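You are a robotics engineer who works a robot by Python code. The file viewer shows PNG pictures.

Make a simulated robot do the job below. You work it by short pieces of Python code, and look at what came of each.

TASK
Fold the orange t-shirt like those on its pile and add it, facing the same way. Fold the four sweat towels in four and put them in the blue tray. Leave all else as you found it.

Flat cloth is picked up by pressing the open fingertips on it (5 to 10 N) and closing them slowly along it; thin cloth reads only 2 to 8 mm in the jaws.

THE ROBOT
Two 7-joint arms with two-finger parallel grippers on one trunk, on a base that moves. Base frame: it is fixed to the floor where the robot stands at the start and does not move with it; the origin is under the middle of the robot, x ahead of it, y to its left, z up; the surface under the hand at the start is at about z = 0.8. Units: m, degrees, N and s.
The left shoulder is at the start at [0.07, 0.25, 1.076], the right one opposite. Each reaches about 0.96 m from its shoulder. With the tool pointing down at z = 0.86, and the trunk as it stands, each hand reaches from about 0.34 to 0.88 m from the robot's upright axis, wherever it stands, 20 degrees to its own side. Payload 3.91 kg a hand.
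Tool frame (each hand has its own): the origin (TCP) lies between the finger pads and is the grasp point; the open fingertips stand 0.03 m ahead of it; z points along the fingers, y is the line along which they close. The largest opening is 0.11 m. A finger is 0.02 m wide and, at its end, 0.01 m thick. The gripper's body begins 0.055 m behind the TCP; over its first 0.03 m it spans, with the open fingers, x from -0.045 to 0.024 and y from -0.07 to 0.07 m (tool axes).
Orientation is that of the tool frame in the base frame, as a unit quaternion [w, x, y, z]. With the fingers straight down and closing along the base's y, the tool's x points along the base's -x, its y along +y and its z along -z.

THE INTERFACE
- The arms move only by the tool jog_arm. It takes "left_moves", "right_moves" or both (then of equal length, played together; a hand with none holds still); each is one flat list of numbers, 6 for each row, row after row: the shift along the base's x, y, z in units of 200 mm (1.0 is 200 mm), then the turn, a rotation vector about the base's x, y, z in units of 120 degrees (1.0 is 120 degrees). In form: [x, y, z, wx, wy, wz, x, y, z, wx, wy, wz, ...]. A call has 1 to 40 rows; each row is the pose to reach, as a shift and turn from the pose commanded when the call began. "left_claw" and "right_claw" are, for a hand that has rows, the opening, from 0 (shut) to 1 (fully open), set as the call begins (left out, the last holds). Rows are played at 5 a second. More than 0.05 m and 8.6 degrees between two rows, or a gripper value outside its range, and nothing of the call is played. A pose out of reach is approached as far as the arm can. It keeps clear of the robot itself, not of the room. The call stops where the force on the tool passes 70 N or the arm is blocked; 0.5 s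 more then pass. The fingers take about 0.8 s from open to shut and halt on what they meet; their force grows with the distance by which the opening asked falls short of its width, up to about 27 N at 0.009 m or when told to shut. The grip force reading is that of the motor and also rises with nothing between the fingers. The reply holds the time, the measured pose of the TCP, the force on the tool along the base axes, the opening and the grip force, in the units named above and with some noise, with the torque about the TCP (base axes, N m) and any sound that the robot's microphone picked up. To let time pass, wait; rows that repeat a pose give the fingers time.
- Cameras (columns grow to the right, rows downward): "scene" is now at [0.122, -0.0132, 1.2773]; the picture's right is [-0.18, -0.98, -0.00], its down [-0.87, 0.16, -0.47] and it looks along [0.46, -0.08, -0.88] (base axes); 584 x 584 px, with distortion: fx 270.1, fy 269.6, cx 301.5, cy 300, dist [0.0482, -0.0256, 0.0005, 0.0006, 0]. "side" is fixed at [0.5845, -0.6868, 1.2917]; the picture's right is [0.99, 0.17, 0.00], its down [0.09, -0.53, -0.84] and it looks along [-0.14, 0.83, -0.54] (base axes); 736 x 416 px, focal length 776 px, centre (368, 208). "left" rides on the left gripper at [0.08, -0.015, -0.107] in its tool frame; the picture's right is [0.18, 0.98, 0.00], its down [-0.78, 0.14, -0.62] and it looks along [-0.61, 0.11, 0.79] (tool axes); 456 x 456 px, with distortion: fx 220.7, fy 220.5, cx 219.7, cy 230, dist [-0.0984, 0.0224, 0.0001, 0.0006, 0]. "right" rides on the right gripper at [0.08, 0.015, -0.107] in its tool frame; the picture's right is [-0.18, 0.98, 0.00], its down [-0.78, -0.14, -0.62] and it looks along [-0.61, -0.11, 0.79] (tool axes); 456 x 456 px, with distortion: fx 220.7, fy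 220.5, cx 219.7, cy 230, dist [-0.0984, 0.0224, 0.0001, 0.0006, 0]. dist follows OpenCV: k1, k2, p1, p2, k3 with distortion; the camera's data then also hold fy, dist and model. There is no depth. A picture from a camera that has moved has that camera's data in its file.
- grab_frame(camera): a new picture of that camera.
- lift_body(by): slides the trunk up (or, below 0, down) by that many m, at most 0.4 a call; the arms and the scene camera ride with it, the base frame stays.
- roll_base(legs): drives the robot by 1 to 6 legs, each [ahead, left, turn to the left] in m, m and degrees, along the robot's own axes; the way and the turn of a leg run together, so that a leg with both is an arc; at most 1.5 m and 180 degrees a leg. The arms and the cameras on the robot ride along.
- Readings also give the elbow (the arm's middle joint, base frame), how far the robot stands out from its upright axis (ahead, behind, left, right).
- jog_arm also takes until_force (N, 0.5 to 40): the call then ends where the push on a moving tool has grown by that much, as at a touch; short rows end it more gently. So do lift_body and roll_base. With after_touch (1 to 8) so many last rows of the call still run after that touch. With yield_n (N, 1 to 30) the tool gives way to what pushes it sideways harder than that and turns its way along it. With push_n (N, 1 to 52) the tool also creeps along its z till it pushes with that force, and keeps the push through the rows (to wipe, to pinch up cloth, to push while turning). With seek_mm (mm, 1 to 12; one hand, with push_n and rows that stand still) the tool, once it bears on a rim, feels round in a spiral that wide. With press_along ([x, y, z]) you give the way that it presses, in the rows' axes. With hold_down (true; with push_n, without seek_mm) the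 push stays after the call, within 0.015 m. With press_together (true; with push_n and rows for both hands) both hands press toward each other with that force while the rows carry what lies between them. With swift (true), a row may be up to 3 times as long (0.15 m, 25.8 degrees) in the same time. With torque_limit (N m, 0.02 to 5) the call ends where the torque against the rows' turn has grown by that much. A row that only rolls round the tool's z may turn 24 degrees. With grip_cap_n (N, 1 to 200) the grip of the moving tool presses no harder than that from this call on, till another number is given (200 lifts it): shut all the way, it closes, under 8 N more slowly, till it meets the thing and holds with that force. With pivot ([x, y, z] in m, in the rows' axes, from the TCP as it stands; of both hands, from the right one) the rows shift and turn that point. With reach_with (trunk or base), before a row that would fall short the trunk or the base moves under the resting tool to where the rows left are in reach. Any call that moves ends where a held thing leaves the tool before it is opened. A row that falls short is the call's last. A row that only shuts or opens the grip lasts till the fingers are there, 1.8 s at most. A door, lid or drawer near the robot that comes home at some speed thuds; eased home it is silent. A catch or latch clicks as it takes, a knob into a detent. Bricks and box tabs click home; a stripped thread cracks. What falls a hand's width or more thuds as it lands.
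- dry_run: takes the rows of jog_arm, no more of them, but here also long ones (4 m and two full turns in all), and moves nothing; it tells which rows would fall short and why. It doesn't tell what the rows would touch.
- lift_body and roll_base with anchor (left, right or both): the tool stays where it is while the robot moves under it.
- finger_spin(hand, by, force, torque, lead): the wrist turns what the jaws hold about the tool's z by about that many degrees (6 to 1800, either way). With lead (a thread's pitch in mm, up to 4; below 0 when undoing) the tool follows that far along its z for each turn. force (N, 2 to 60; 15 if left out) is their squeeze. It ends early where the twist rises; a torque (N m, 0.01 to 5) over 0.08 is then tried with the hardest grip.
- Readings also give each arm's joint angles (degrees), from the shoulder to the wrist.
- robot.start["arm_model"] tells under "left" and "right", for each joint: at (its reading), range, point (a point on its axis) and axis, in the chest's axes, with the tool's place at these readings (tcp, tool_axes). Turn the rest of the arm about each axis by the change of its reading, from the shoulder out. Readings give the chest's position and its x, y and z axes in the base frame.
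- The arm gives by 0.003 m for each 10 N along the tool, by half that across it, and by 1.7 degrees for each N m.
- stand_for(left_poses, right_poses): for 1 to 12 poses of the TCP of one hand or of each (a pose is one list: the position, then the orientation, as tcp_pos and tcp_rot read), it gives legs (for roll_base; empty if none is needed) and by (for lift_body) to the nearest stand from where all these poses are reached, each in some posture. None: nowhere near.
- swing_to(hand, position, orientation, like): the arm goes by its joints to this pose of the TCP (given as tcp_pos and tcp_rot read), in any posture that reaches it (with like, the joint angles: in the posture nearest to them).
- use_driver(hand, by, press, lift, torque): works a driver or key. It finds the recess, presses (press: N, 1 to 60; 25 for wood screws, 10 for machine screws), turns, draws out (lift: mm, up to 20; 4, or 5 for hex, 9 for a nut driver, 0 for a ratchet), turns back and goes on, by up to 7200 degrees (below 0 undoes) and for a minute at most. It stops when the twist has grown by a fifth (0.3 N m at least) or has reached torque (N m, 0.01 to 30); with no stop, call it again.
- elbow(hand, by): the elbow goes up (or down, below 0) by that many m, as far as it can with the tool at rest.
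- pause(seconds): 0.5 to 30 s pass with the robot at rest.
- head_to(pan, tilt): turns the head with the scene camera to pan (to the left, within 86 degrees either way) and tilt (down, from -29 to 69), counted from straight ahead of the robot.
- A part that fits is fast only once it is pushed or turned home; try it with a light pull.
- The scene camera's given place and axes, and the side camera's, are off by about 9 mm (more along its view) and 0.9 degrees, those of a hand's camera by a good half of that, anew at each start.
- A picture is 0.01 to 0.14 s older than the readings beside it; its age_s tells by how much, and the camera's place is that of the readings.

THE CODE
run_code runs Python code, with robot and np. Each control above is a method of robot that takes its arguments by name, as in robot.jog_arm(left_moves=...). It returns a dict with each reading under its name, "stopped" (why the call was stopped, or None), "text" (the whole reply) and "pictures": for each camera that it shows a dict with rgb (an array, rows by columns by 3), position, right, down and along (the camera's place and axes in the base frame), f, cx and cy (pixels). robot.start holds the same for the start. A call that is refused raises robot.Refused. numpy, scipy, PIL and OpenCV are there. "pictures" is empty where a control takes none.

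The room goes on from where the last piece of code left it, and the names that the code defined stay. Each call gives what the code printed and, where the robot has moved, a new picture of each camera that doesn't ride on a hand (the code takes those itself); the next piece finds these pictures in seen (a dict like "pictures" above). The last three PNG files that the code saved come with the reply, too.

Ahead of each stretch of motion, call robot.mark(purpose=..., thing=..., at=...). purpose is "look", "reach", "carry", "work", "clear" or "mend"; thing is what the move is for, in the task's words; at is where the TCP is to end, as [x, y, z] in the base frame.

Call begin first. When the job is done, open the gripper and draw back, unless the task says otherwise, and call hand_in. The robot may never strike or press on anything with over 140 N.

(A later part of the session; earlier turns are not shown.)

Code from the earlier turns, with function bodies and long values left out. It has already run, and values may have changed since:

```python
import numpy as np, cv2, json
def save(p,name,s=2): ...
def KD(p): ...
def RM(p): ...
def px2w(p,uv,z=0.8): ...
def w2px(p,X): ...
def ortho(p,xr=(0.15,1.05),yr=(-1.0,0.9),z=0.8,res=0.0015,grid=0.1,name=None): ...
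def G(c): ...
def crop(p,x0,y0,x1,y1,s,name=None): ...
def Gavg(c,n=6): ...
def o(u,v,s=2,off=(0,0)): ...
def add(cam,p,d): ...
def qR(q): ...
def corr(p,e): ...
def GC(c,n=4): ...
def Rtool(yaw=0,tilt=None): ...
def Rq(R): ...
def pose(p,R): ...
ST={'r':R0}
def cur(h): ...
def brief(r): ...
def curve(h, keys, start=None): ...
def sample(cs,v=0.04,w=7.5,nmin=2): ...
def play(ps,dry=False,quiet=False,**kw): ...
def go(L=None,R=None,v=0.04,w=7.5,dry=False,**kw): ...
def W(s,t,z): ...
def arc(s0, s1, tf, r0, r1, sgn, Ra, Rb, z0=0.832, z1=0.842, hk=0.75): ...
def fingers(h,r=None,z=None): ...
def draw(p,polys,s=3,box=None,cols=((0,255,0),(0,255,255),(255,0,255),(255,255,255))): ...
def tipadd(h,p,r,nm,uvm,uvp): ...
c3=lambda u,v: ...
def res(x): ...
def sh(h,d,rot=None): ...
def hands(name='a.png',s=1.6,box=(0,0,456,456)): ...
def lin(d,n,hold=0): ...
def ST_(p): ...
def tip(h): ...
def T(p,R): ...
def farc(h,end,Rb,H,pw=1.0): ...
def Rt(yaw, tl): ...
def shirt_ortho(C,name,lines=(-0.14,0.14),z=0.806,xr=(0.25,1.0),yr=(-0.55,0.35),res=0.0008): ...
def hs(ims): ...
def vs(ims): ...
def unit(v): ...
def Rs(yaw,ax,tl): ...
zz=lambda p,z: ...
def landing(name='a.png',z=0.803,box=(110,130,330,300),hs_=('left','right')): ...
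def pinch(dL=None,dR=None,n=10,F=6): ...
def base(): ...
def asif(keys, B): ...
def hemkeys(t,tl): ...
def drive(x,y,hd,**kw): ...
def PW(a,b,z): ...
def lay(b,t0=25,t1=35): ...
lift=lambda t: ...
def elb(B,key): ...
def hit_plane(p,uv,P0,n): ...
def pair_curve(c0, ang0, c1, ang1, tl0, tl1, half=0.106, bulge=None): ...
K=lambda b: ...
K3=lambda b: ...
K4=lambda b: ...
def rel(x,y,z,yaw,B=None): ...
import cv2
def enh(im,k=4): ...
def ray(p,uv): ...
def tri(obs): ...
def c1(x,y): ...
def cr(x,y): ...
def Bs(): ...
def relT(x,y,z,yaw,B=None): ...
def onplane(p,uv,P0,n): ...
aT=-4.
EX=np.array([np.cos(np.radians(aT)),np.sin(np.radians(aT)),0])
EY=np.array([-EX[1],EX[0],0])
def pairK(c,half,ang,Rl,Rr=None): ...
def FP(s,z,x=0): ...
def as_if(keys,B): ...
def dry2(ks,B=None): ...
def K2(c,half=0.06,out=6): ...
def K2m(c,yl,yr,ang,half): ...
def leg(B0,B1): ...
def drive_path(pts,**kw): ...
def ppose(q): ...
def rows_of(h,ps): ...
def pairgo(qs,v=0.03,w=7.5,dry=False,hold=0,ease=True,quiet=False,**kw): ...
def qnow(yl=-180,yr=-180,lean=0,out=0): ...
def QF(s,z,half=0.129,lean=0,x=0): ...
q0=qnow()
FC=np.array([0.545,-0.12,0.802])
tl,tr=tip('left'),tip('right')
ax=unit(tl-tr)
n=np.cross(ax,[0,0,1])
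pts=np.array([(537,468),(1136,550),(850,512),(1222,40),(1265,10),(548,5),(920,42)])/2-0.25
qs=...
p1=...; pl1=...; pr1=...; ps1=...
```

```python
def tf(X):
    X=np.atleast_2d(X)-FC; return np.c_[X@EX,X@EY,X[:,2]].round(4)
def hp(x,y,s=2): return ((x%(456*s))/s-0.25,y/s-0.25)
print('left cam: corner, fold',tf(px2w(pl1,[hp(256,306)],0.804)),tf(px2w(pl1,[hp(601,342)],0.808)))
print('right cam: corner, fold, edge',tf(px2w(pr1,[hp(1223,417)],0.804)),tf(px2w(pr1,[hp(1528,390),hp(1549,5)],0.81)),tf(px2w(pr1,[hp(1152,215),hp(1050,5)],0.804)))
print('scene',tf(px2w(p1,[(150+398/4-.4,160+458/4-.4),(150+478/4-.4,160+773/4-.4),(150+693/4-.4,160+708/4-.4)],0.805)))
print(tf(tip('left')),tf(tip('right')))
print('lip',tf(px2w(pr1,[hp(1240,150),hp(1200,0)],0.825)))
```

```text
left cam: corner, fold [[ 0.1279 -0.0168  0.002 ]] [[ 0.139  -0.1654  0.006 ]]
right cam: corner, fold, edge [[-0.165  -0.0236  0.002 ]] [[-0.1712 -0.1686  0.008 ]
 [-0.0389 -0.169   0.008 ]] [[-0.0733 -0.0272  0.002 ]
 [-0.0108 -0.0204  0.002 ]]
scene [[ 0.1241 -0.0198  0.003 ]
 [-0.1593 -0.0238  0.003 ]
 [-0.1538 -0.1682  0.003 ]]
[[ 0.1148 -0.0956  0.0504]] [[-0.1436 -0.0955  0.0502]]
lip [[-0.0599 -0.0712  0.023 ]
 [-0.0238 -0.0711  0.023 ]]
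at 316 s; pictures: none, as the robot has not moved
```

```python
qs=[ST['q'],QF(-0.074,0.033,0.1305,x=-0.016),QF(-0.060,0.014,0.131,x=-0.017)]
r=pairgo(qs,v=0.012,quiet=True)
a=hs([G('left')['rgb'][100:300,100:340],G('right')['rgb'][100:300,100:340]])
qs=[ST['q'],QF(-0.036,0.016,0.131,x=-0.017)]
r=pairgo(qs,v=0.006,left_claw=0.5,right_claw=0.5,hold=1)
b=hs([G('left')['rgb'][100:300,100:340],G('right')['rgb'][100:300,100:340]])
save(vs([a,b]),'a.png',3.2)
```

```text
t 318.4 stopped: None | base [-0.0575, -0.0388, -42.0] chest [-0.0539, -0.0395, 1.2097]
  left [0.657, -0.1633, 0.8462] z [-0.  0. -1.] y [-0.07 -1.   -0.  ] F [0.4, -0.6, -0.4] w 0.0552 gf 0.4 q [77.1, 55.0, -96.9, 87.6, 82.9, -72.4, -107.7] el [0.552, 0.1739, 1.1521]
  right [0.3954, -0.1458, 0.8479] z [-0.01  0.   -1.  ] y [-0.07 -1.   -0.  ] F [-0.1, -0.7, -0.5] w 0.055 gf 0.0 q [84.8, -16.0, -111.3, 82.7, -92.3, 69.7, 62.1] el [0.1927, -0.429, 1.1679]
   ["left joints allow a turn about the tool's z of: [60.0, -280.0]", "right joints allow a turn about the tool's z of: [110.0, -230.0]"]
at 318 s; pictures: scene, side, a.png
```

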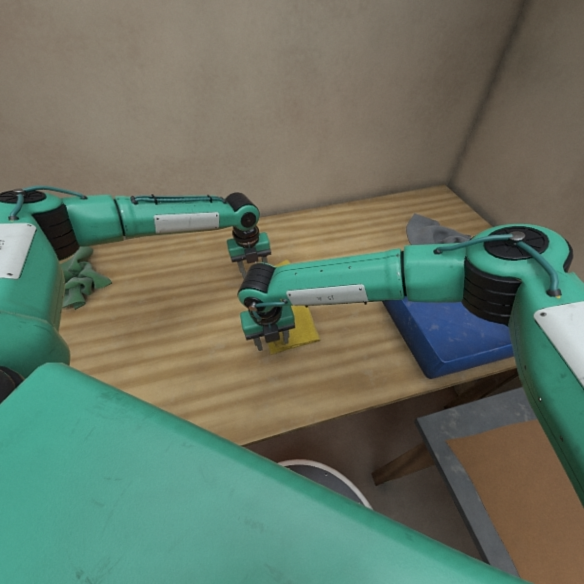

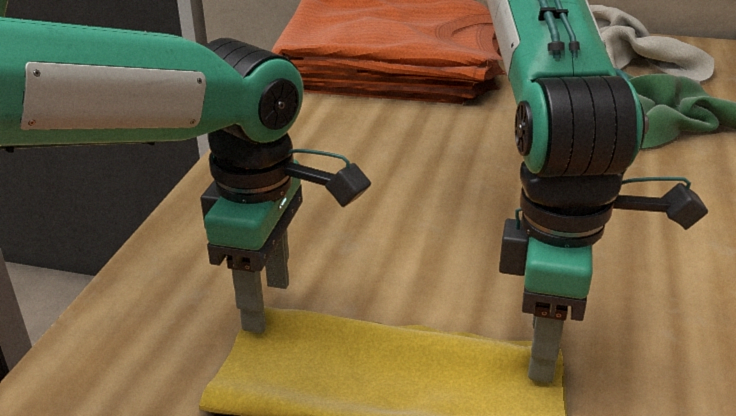

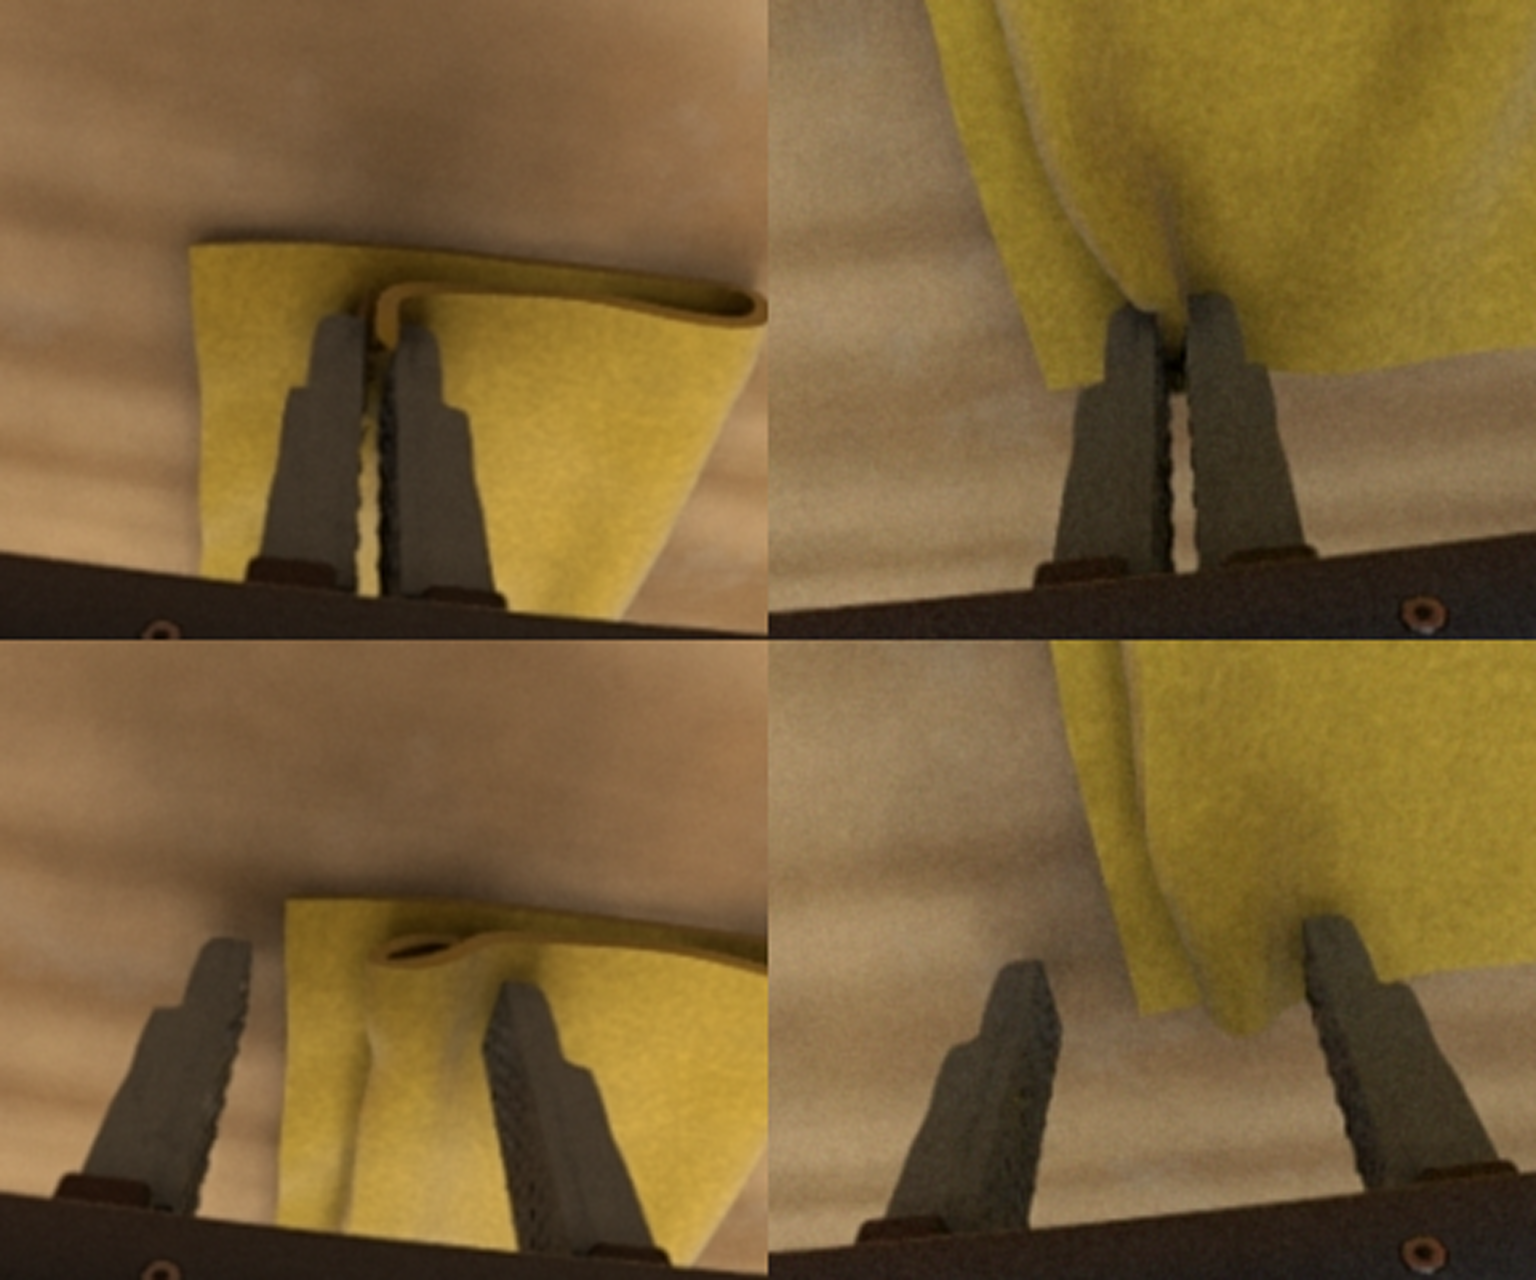

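```python
robot.mark(purpose="mend", thing="yellow sweat towel, tucked edge", at=list(FP(-0.06,0.036)))
qs=[ST['q'],QF(-0.040,0.0065,0.131,x=-0.017)]
r=pairgo(qs,v=0.004,hold=1)
save(hs([G('left')['rgb'][100:300,100:340],G('right')['rgb'][100:300,100:340]]),'a.png',3.2)
```

```text
t 319.6 stopped: None | base [-0.0575, -0.0388, -42.0] chest [-0.0542, -0.0394, 1.2097]
  left [0.6555, -0.1673, 0.8395] z [ 0.01 -0.   -1.  ] y [-0.07 -1.    0.  ] F [0.3, 1.0, 2.2] w 0.055 gf 0.0 q [76.5, 54.3, -96.9, 87.3, 82.2, -71.6, -107.1] el [0.553, 0.17, 1.1481]
  right [0.3941, -0.1488, 0.8391] z [ 0.01 -0.   -1.  ] y [-0.07 -1.    0.  ] F [0.5, -0.2, 0.8] w 0.0548 gf 0.0 q [84.3, -15.7, -112.3, 82.9, -93.6, 68.7, 62.6] el [0.1929, -0.4309, 1.1639]
   ["left joints allow a turn about the tool's z of: [60.0, -280.0]", "right joints allow a turn about the tool's z of: [110.0, -230.0]"]
at 320 s; pictures: scene, side, a.png
```

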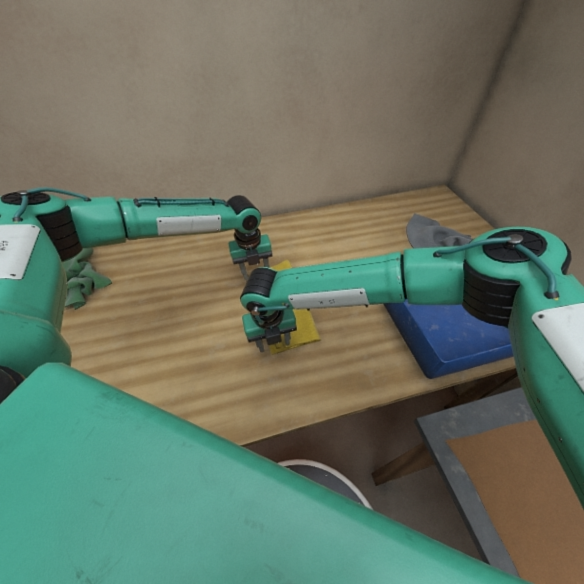

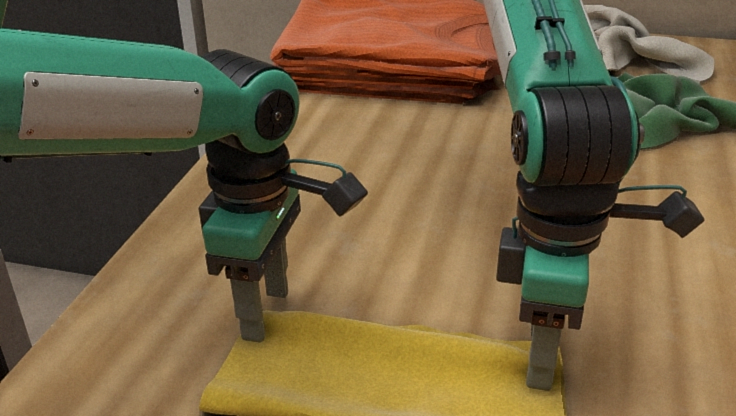

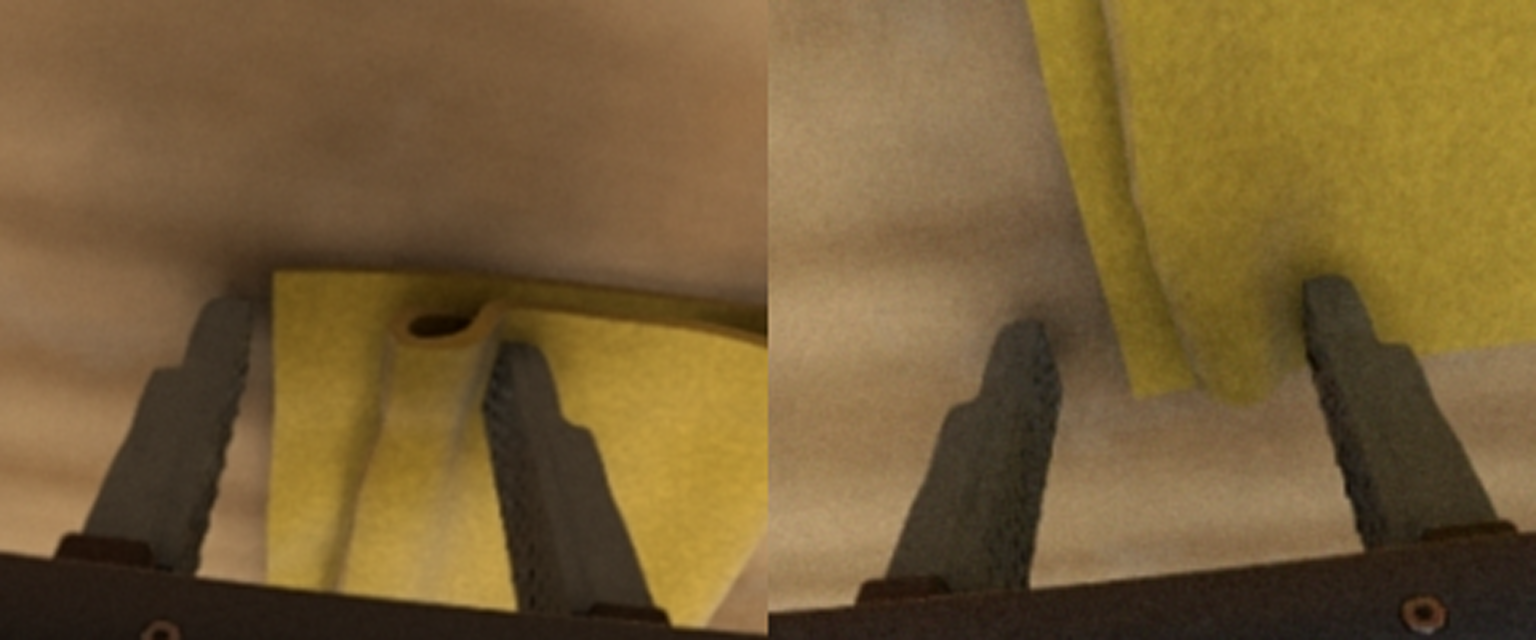

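```python
d=-0.022*EY+np.array([0,0,0.0005])
r=robot.jog_arm(left_moves=lin(d,14,2),right_moves=lin(d,14,2),left_claw=0.0,right_claw=0.0,grip_cap_n=7.5); ST['r']=r; brief(r)
r=robot.jog_arm(left_moves=lin([0,0,0],2),right_moves=lin([0,0,0],2),left_claw=0.0,right_claw=0.0,grip_cap_n=200); ST['r']=r; brief(r)
save(hs([G('left')['rgb'][100:300,100:340],G('right')['rgb'][100:300,100:340]]),'a.png',3.2)
```

```text
t 323.2 stopped: None | base [-0.0575, -0.0388, -42.0] chest [-0.0544, -0.0395, 1.2097]
  left [0.6539, -0.1893, 0.8403] z [ 0.  0. -1.] y [-0.07 -1.   -0.  ] F [-0.2, 1.3, 3.0] w 0.0149 gf 5.2 q [76.5, 51.3, -96.3, 84.9, 82.6, -72.7, -106.7] el [0.5549, 0.149, 1.1451]
  right [0.3926, -0.1707, 0.839] z [ 0. -0. -1.] y [-0.07 -1.    0.  ] F [0.5, -0.1, 0.5] w 0.0126 gf 4.9 q [84.8, -13.3, -112.4, 84.1, -93.5, 68.5, 60.7] el [0.1851, -0.4459, 1.1659]
   ["left joints allow a turn about the tool's z of: [60.0, -280.0]", "right joints allow a turn about the tool's z of: [110.0, -230.0]"]
t 324.6 stopped: None | base [-0.0575, -0.0388, -42.0] chest [-0.0547, -0.0394, 1.2094]
  left [0.6538, -0.19, 0.8415] z [-0.  0. -1.] y [-0.07 -1.   -0.  ] F [-0.7, 0.0, 4.9] w 0.0092 gf 27.1 q [76.5, 51.3, -96.2, 84.9, 82.7, -72.7, -106.6] el [0.5551, 0.1499, 1.1448]
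  right [0.3931, -0.1711, 0.8393] z [ 0. -0. -1.] y [-0.07 -1.    0.  ] F [-0.3, -0.6, 1.1] w 0.008 gf 13.3 q [84.7, -13.3, -112.4, 83.9, -93.4, 68.6, 60.5] el [0.186, -0.4461, 1.1659]
   ["left joints allow a turn about the tool's z of: [60.0, -280.0]", "right joints allow a turn about the tool's z of: [110.0, -230.0]"]
at 325 s; pictures: scene, side, a.png
```

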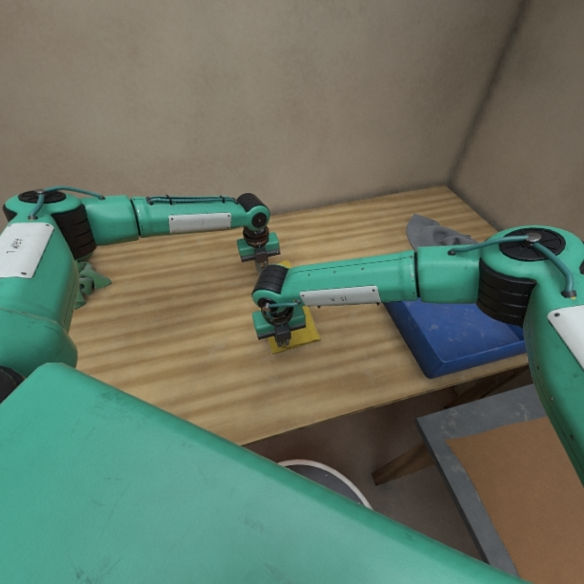

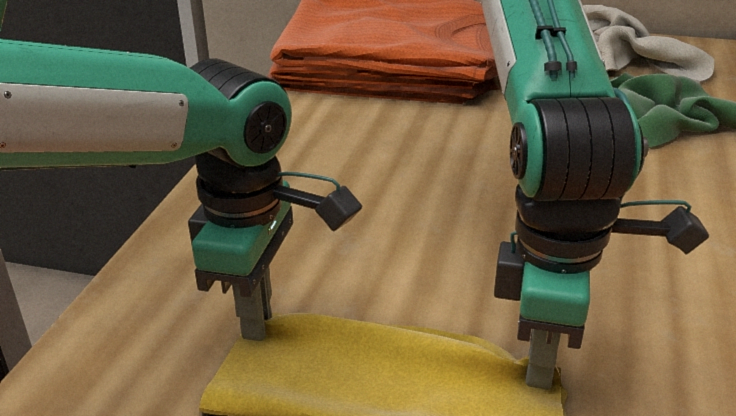

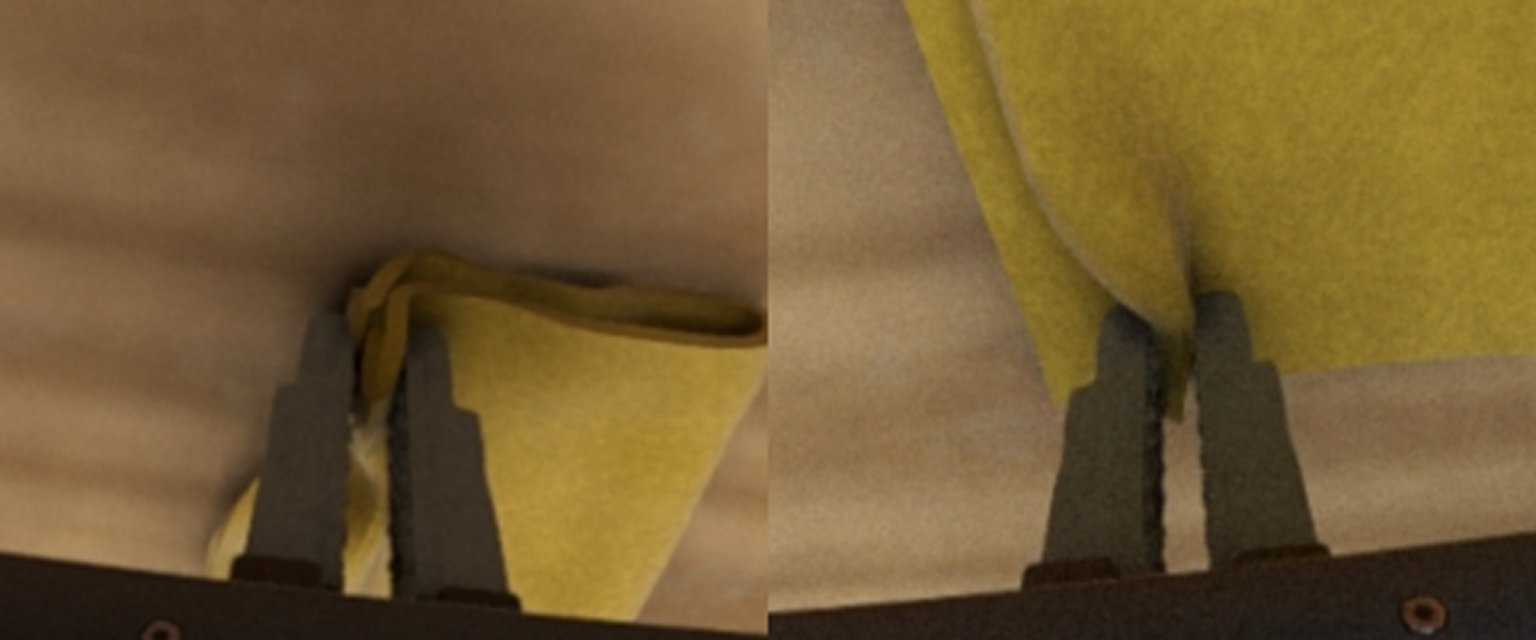

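```python
q=qnow(); q[3]=aT
qs=[q,QF(-0.075,0.045,0.131,x=-0.017)]
r=pairgo(qs,v=0.012,hold=1)
save(hs([G('left')['rgb'][60:300,100:340],G('right')['rgb'][60:300,100:340]]),'a.png',3.2)
```

```text
t 325.9 stopped: None | base [-0.0575, -0.0388, -42.0] chest [-0.0538, -0.0395, 1.2095]
  left [0.6534, -0.2025, 0.875] z [ 0.01 -0.   -1.  ] y [-0.07 -1.   -0.  ] F [0.2, -0.2, -0.5] w 0.0084 gf 27.5 q [79.7, 51.0, -95.9, 86.1, 83.9, -75.6, -105.4] el [0.558, 0.145, 1.1591]
  right [0.3924, -0.185, 0.8758] z [ 0.    0.01 -1.  ] y [-0.07 -1.   -0.01] F [-0.2, -0.7, -0.8] w 0.0078 gf 12.6 q [88.9, -10.9, -110.4, 87.1, -90.2, 69.5, 60.4] el [0.1799, -0.4619, 1.1941]
   ["left joints allow a turn about the tool's z of: [60.0, -280.0]", "right joints allow a turn about the tool's z of: [110.0, -230.0]"]
at 326 s; pictures: scene, side, a.png
```

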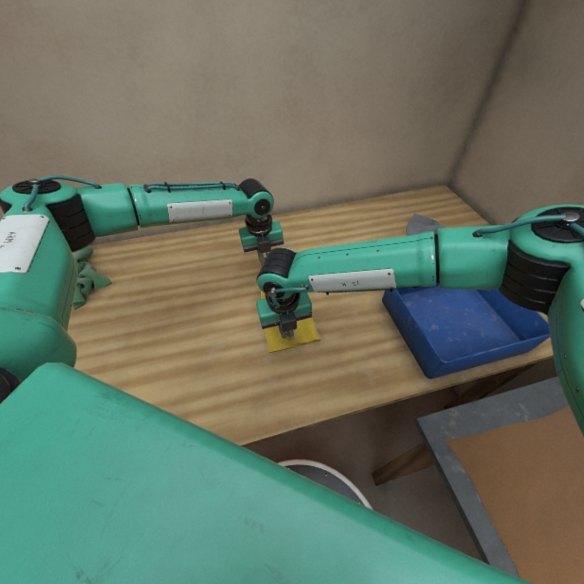

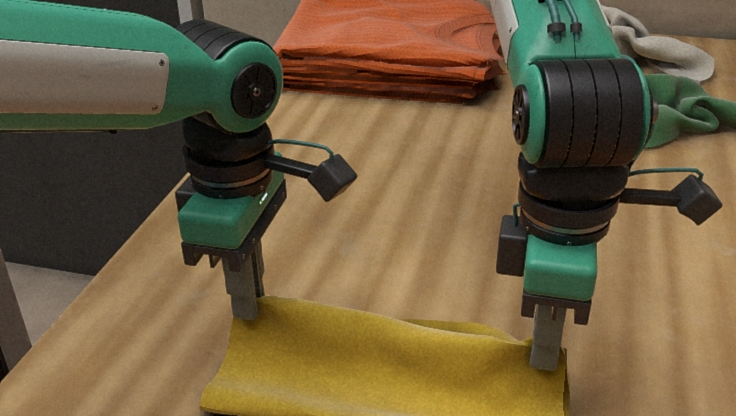

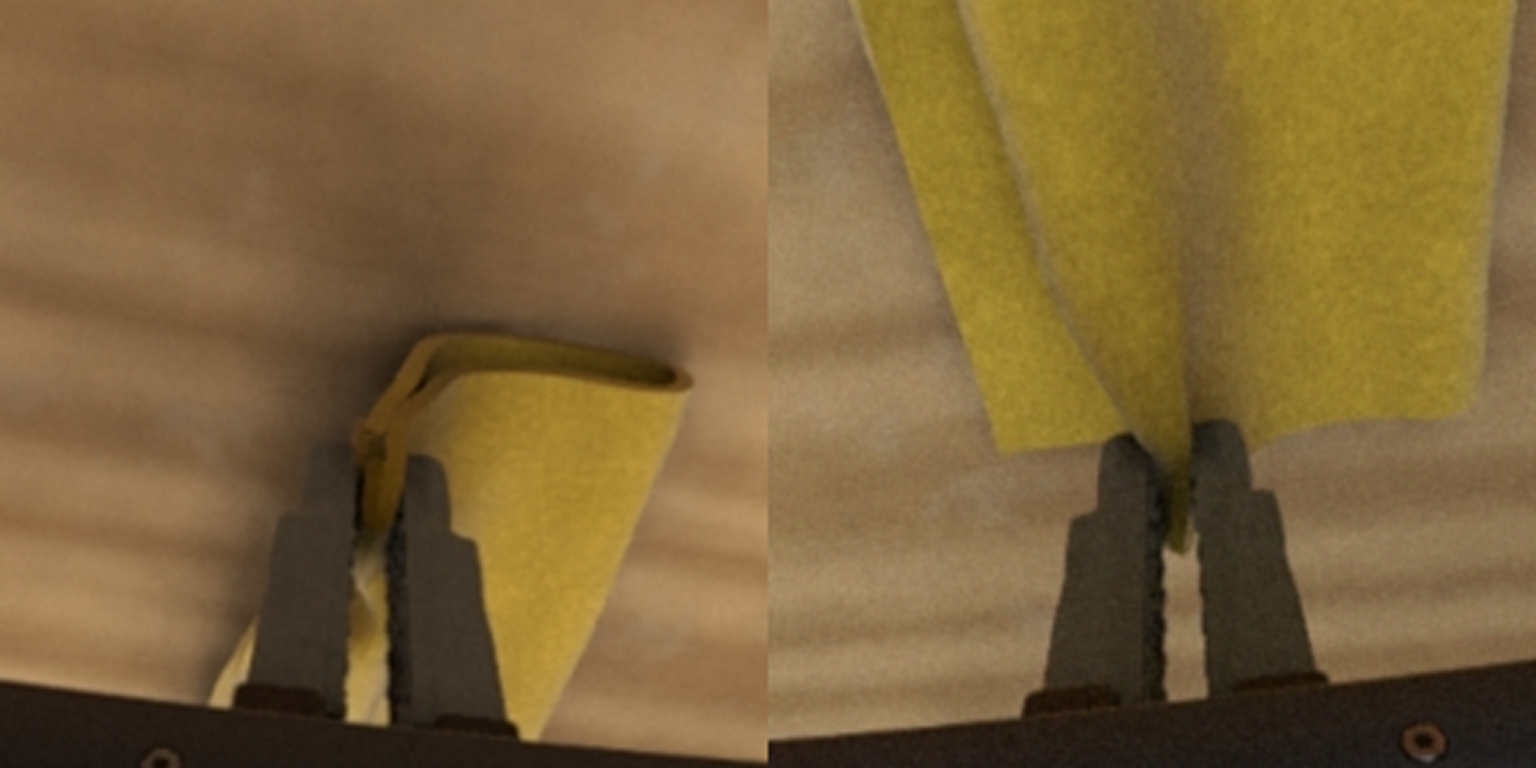

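```python
r=robot.jog_arm(left_moves=lin([0,0,0],3),left_claw=0.0165/0.11); ST['r']=r; brief(r)
save(hs([G('left')['rgb'][60:300,100:340],G('right')['rgb'][60:300,100:340]]),'a.png',3.2)
```

```text
t 326.9 stopped: None | base [-0.0575, -0.0388, -42.0] chest [-0.0539, -0.0396, 1.2095]
  left [0.6537, -0.2022, 0.8747] z [ 0. -0. -1.] y [-0.07 -1.   -0.  ] F [0.1, 0.0, -0.6] w 0.0168 gf 0.5 q [79.7, 51.0, -95.9, 86.1, 84.0, -75.6, -105.5] el [0.558, 0.145, 1.1591]
  right [0.3924, -0.1851, 0.8757] z [ 0.  0. -1.] y [-0.07 -1.   -0.  ] F [0.1, -0.8, -0.6] w 0.0078 gf 12.7 q [88.9, -10.9, -110.4, 87.1, -90.2, 69.5, 60.4] el [0.1799, -0.4619, 1.1941]
   ["left joints allow a turn about the tool's z of: [60.0, -280.0]"]
at 327 s; pictures: scene, side, a.png
```

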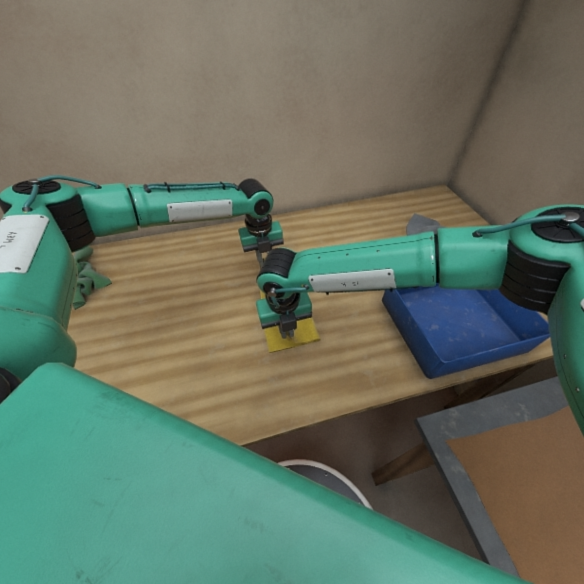

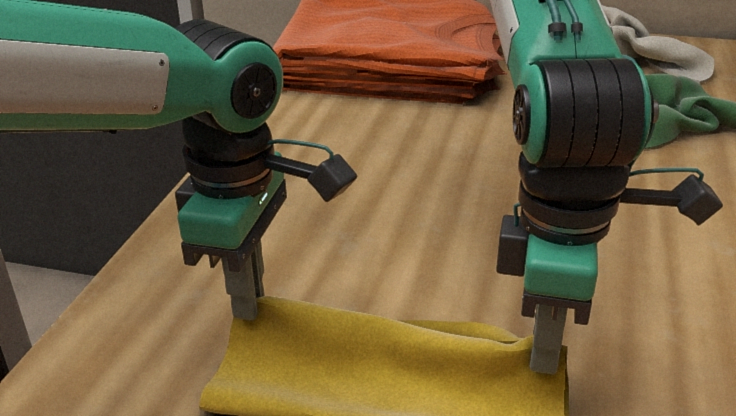

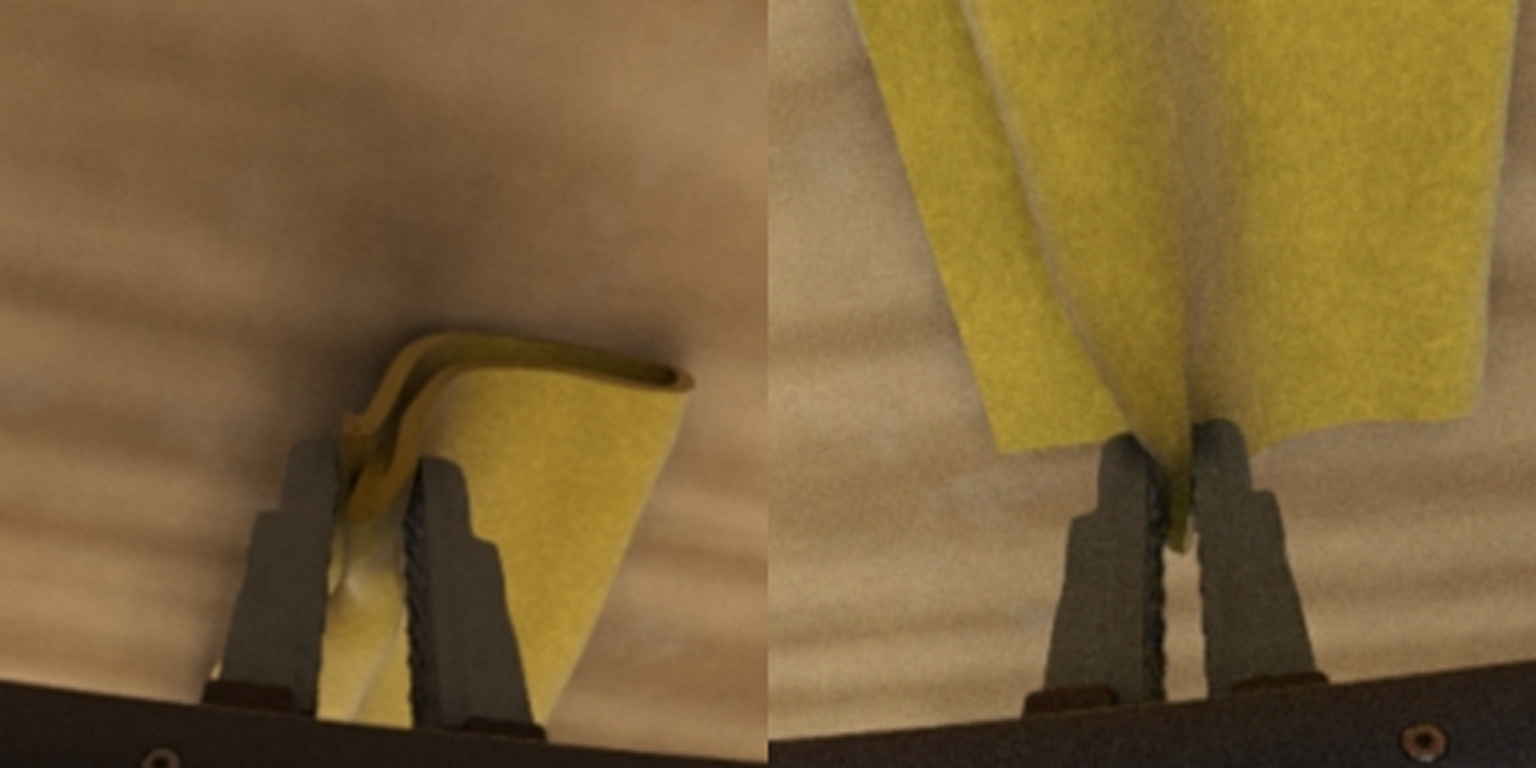

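```python
pl1=GC('left',12); ps1=GC('side',8)
f=pl1['rgb'].astype(float); f=np.clip((f/255)**0.7*300,0,255).astype(np.uint8)
save(cv2.resize(f[150:270,175:265],None,fx=5,fy=5,interpolation=cv2.INTER_CUBIC),'a.png',2)
crop(ps1,440,290,600,410,8,'b.png')
```

```text
at 327 s; pictures: a.png, b.png
```

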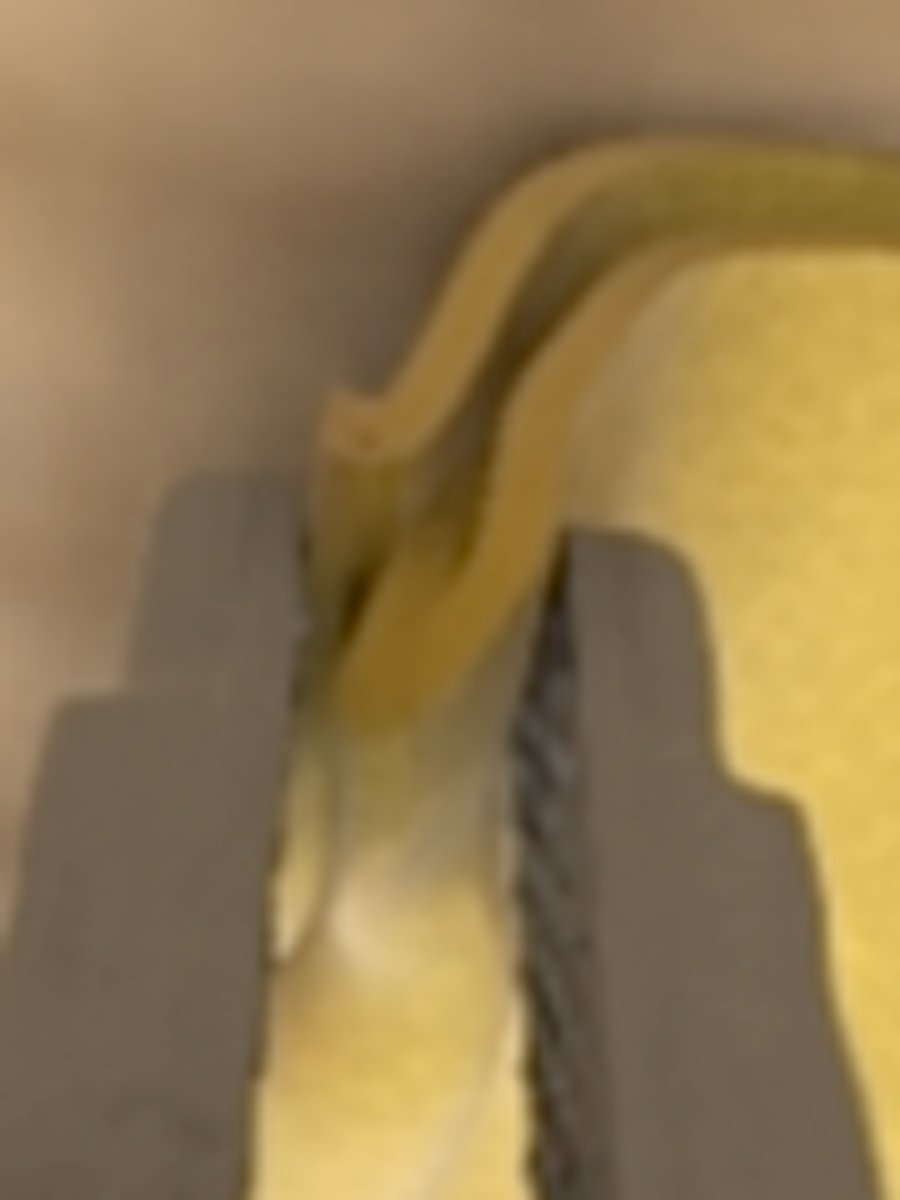

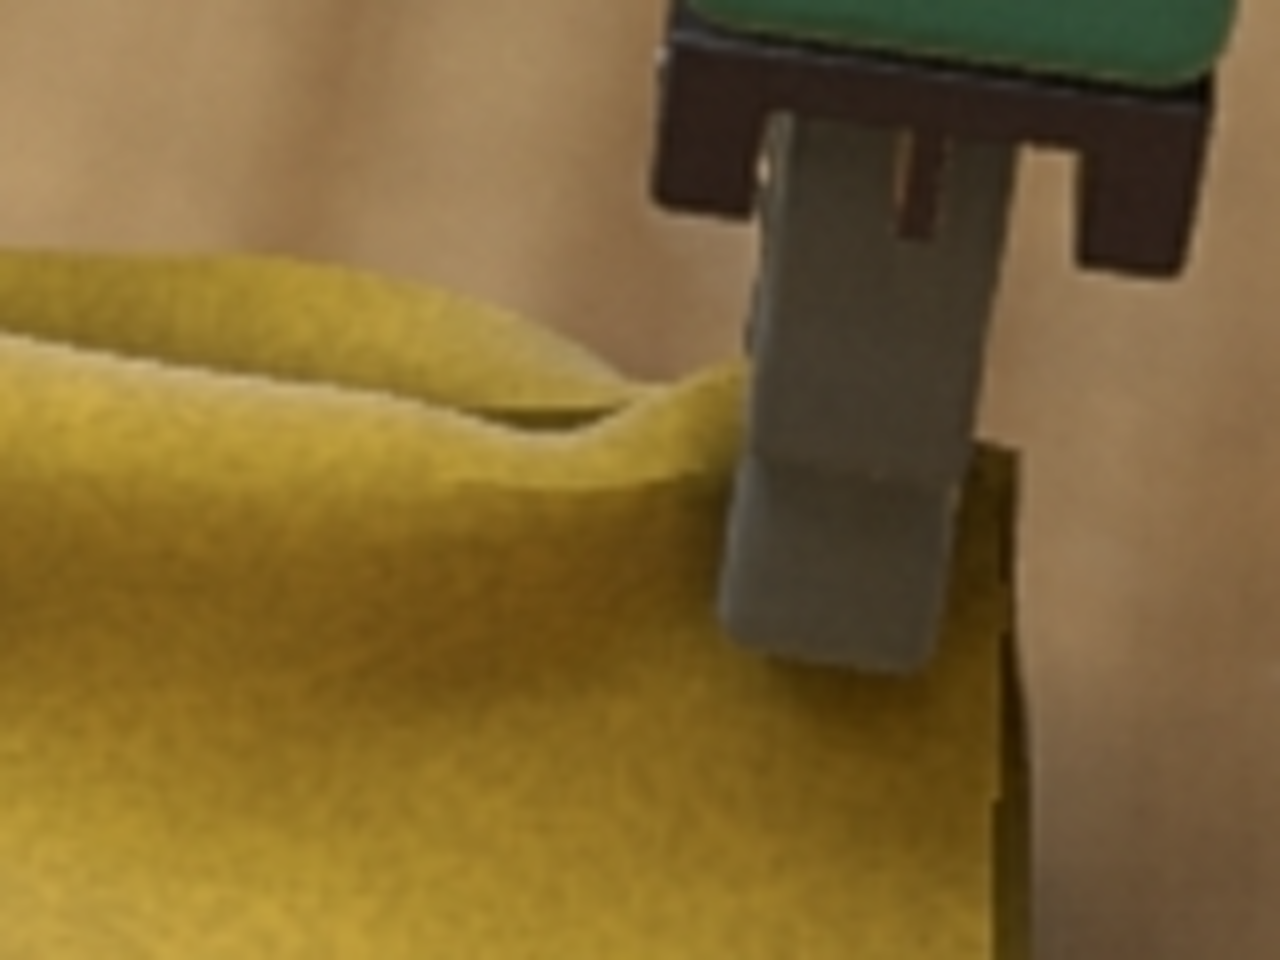

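```python
r=robot.jog_arm(left_moves=lin(-0.004*EY+np.array([0,0,0.008]),4,1),left_claw=0.026/0.11); ST['r']=r; brief(r)
save(hs([G('left')['rgb'][60:300,100:340],G('right')['rgb'][60:300,100:340]]),'a.png',3.2)
```

```text
t 328.1 stopped: None | base [-0.0575, -0.0388, -42.0] chest [-0.0539, -0.0396, 1.2095]
  left [0.6535, -0.206, 0.8826] z [ 0. -0. -1.] y [-0.07 -1.   -0.  ] F [0.4, 0.0, -0.4] w 0.0256 gf 0.0 q [80.2, 50.7, -95.5, 86.0, 84.3, -76.5, -105.4] el [0.5582, 0.1429, 1.1609]
  right [0.3924, -0.1851, 0.8756] z [ 0.  0. -1.] y [-0.07 -1.   -0.  ] F [-0.2, -0.9, -0.8] w 0.0078 gf 12.7 q [88.8, -10.9, -110.4, 87.1, -90.2, 69.5, 60.4] el [0.1799, -0.4619, 1.1941]
   ["left joints allow a turn about the tool's z of: [60.0, -280.0]"]
at 328 s; pictures: scene, side, a.png
```

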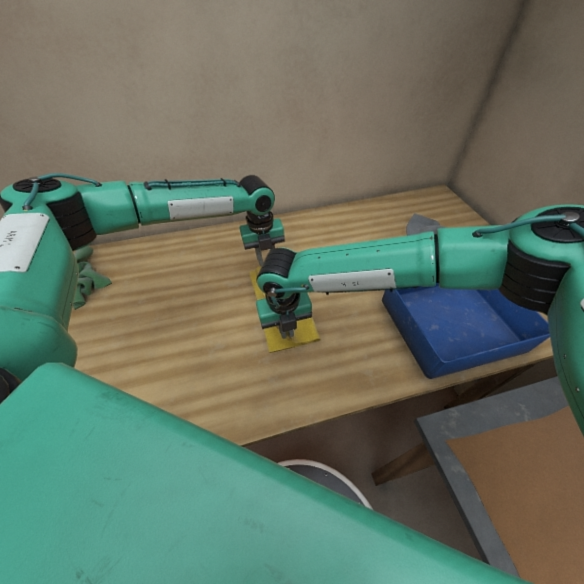

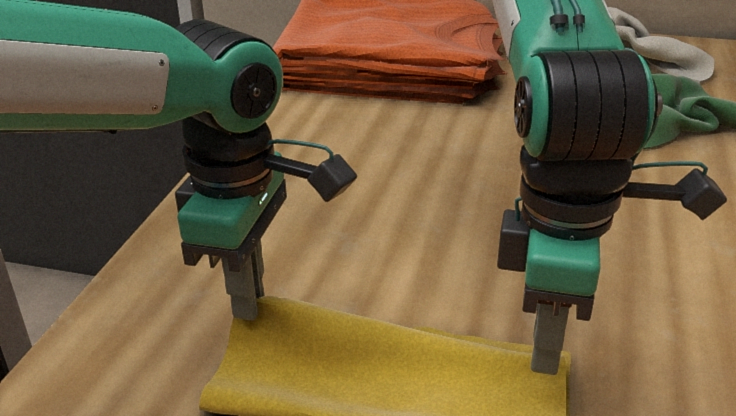

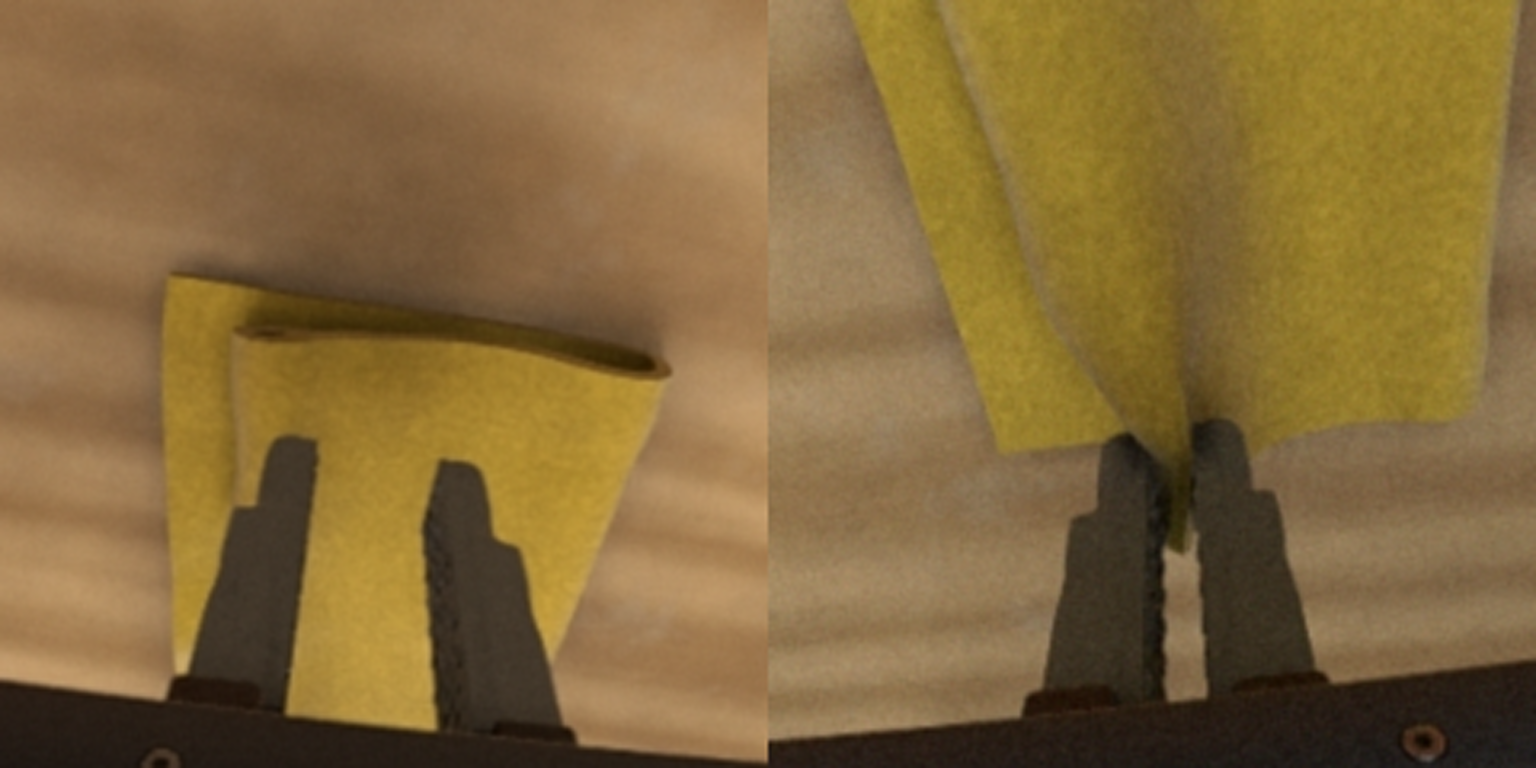

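```python
pl1=GC('left',6)
def hc(x,y,s=3.2,x0=100,y0=60): return (x0+(x%768)/s-0.35,y0+y/s-0.35)
print('bottom corner',tf(px2w(pl1,[hc(170,275),hc(163,420)],0.806)))
print('nose',tf(px2w(pl1,[hc(234,330),hc(233,420)],0.812)))
print('fold',tf(px2w(pl1,[hc(670,372)],0.808)))
print(tf(tip('left')),tf(tip('right')))
```

```text
bottom corner [[ 0.1375 -0.0214  0.004 ]
 [ 0.0949 -0.0197  0.004 ]]
nose [[ 0.1278 -0.0396  0.01  ]
 [ 0.1016 -0.0408  0.01  ]]
fold [[ 0.136  -0.1579  0.006 ]]
[[ 0.1144 -0.0782  0.0506]] [[-0.1476 -0.0755  0.0436]]
at 328 s; pictures: none, as the robot has not moved
```

```python
r=go([T(FP(-0.050,0.028,0.115),Rt(aT-180,0)),T(FP(-0.050,0.009,0.115),Rt(aT-180,0))],None,v=0.012,left_claw=0.029/0.11,quiet=True)
a=G('left')['rgb'][100:300,100:340]
r=robot.jog_arm(left_moves=lin(-0.010*EY,7,1),left_claw=0.0,grip_cap_n=7.5); ST['r']=r; brief(r)
b=G('left')['rgb'][100:300,100:340]
save(hs([a,b]),'a.png',3.5)
```

```text
t 331.7 stopped: None | base [-0.0575, -0.0388, -42.0] chest [-0.0543, -0.0393, 1.2095]
  left [0.6558, -0.1879, 0.8432] z [-0.   -0.01 -1.  ] y [-0.07 -1.    0.01] F [0.3, 1.6, 4.1] w 0.0095 gf 4.7 q [76.3, 51.8, -95.6, 85.1, 82.6, -72.7, -107.3] el [0.5551, 0.153, 1.144]
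  right [0.3922, -0.185, 0.8757] z [ 0.  0. -1.] y [-0.07 -1.   -0.  ] F [0.2, -0.5, -0.8] w 0.0078 gf 12.2 q [88.8, -10.9, -110.4, 87.1, -90.2, 69.5, 60.4] el [0.1799, -0.4619, 1.1941]
   ["left joints allow a turn about the tool's z of: [60.0, -280.0]"]
at 332 s; pictures: scene, side, a.png
```

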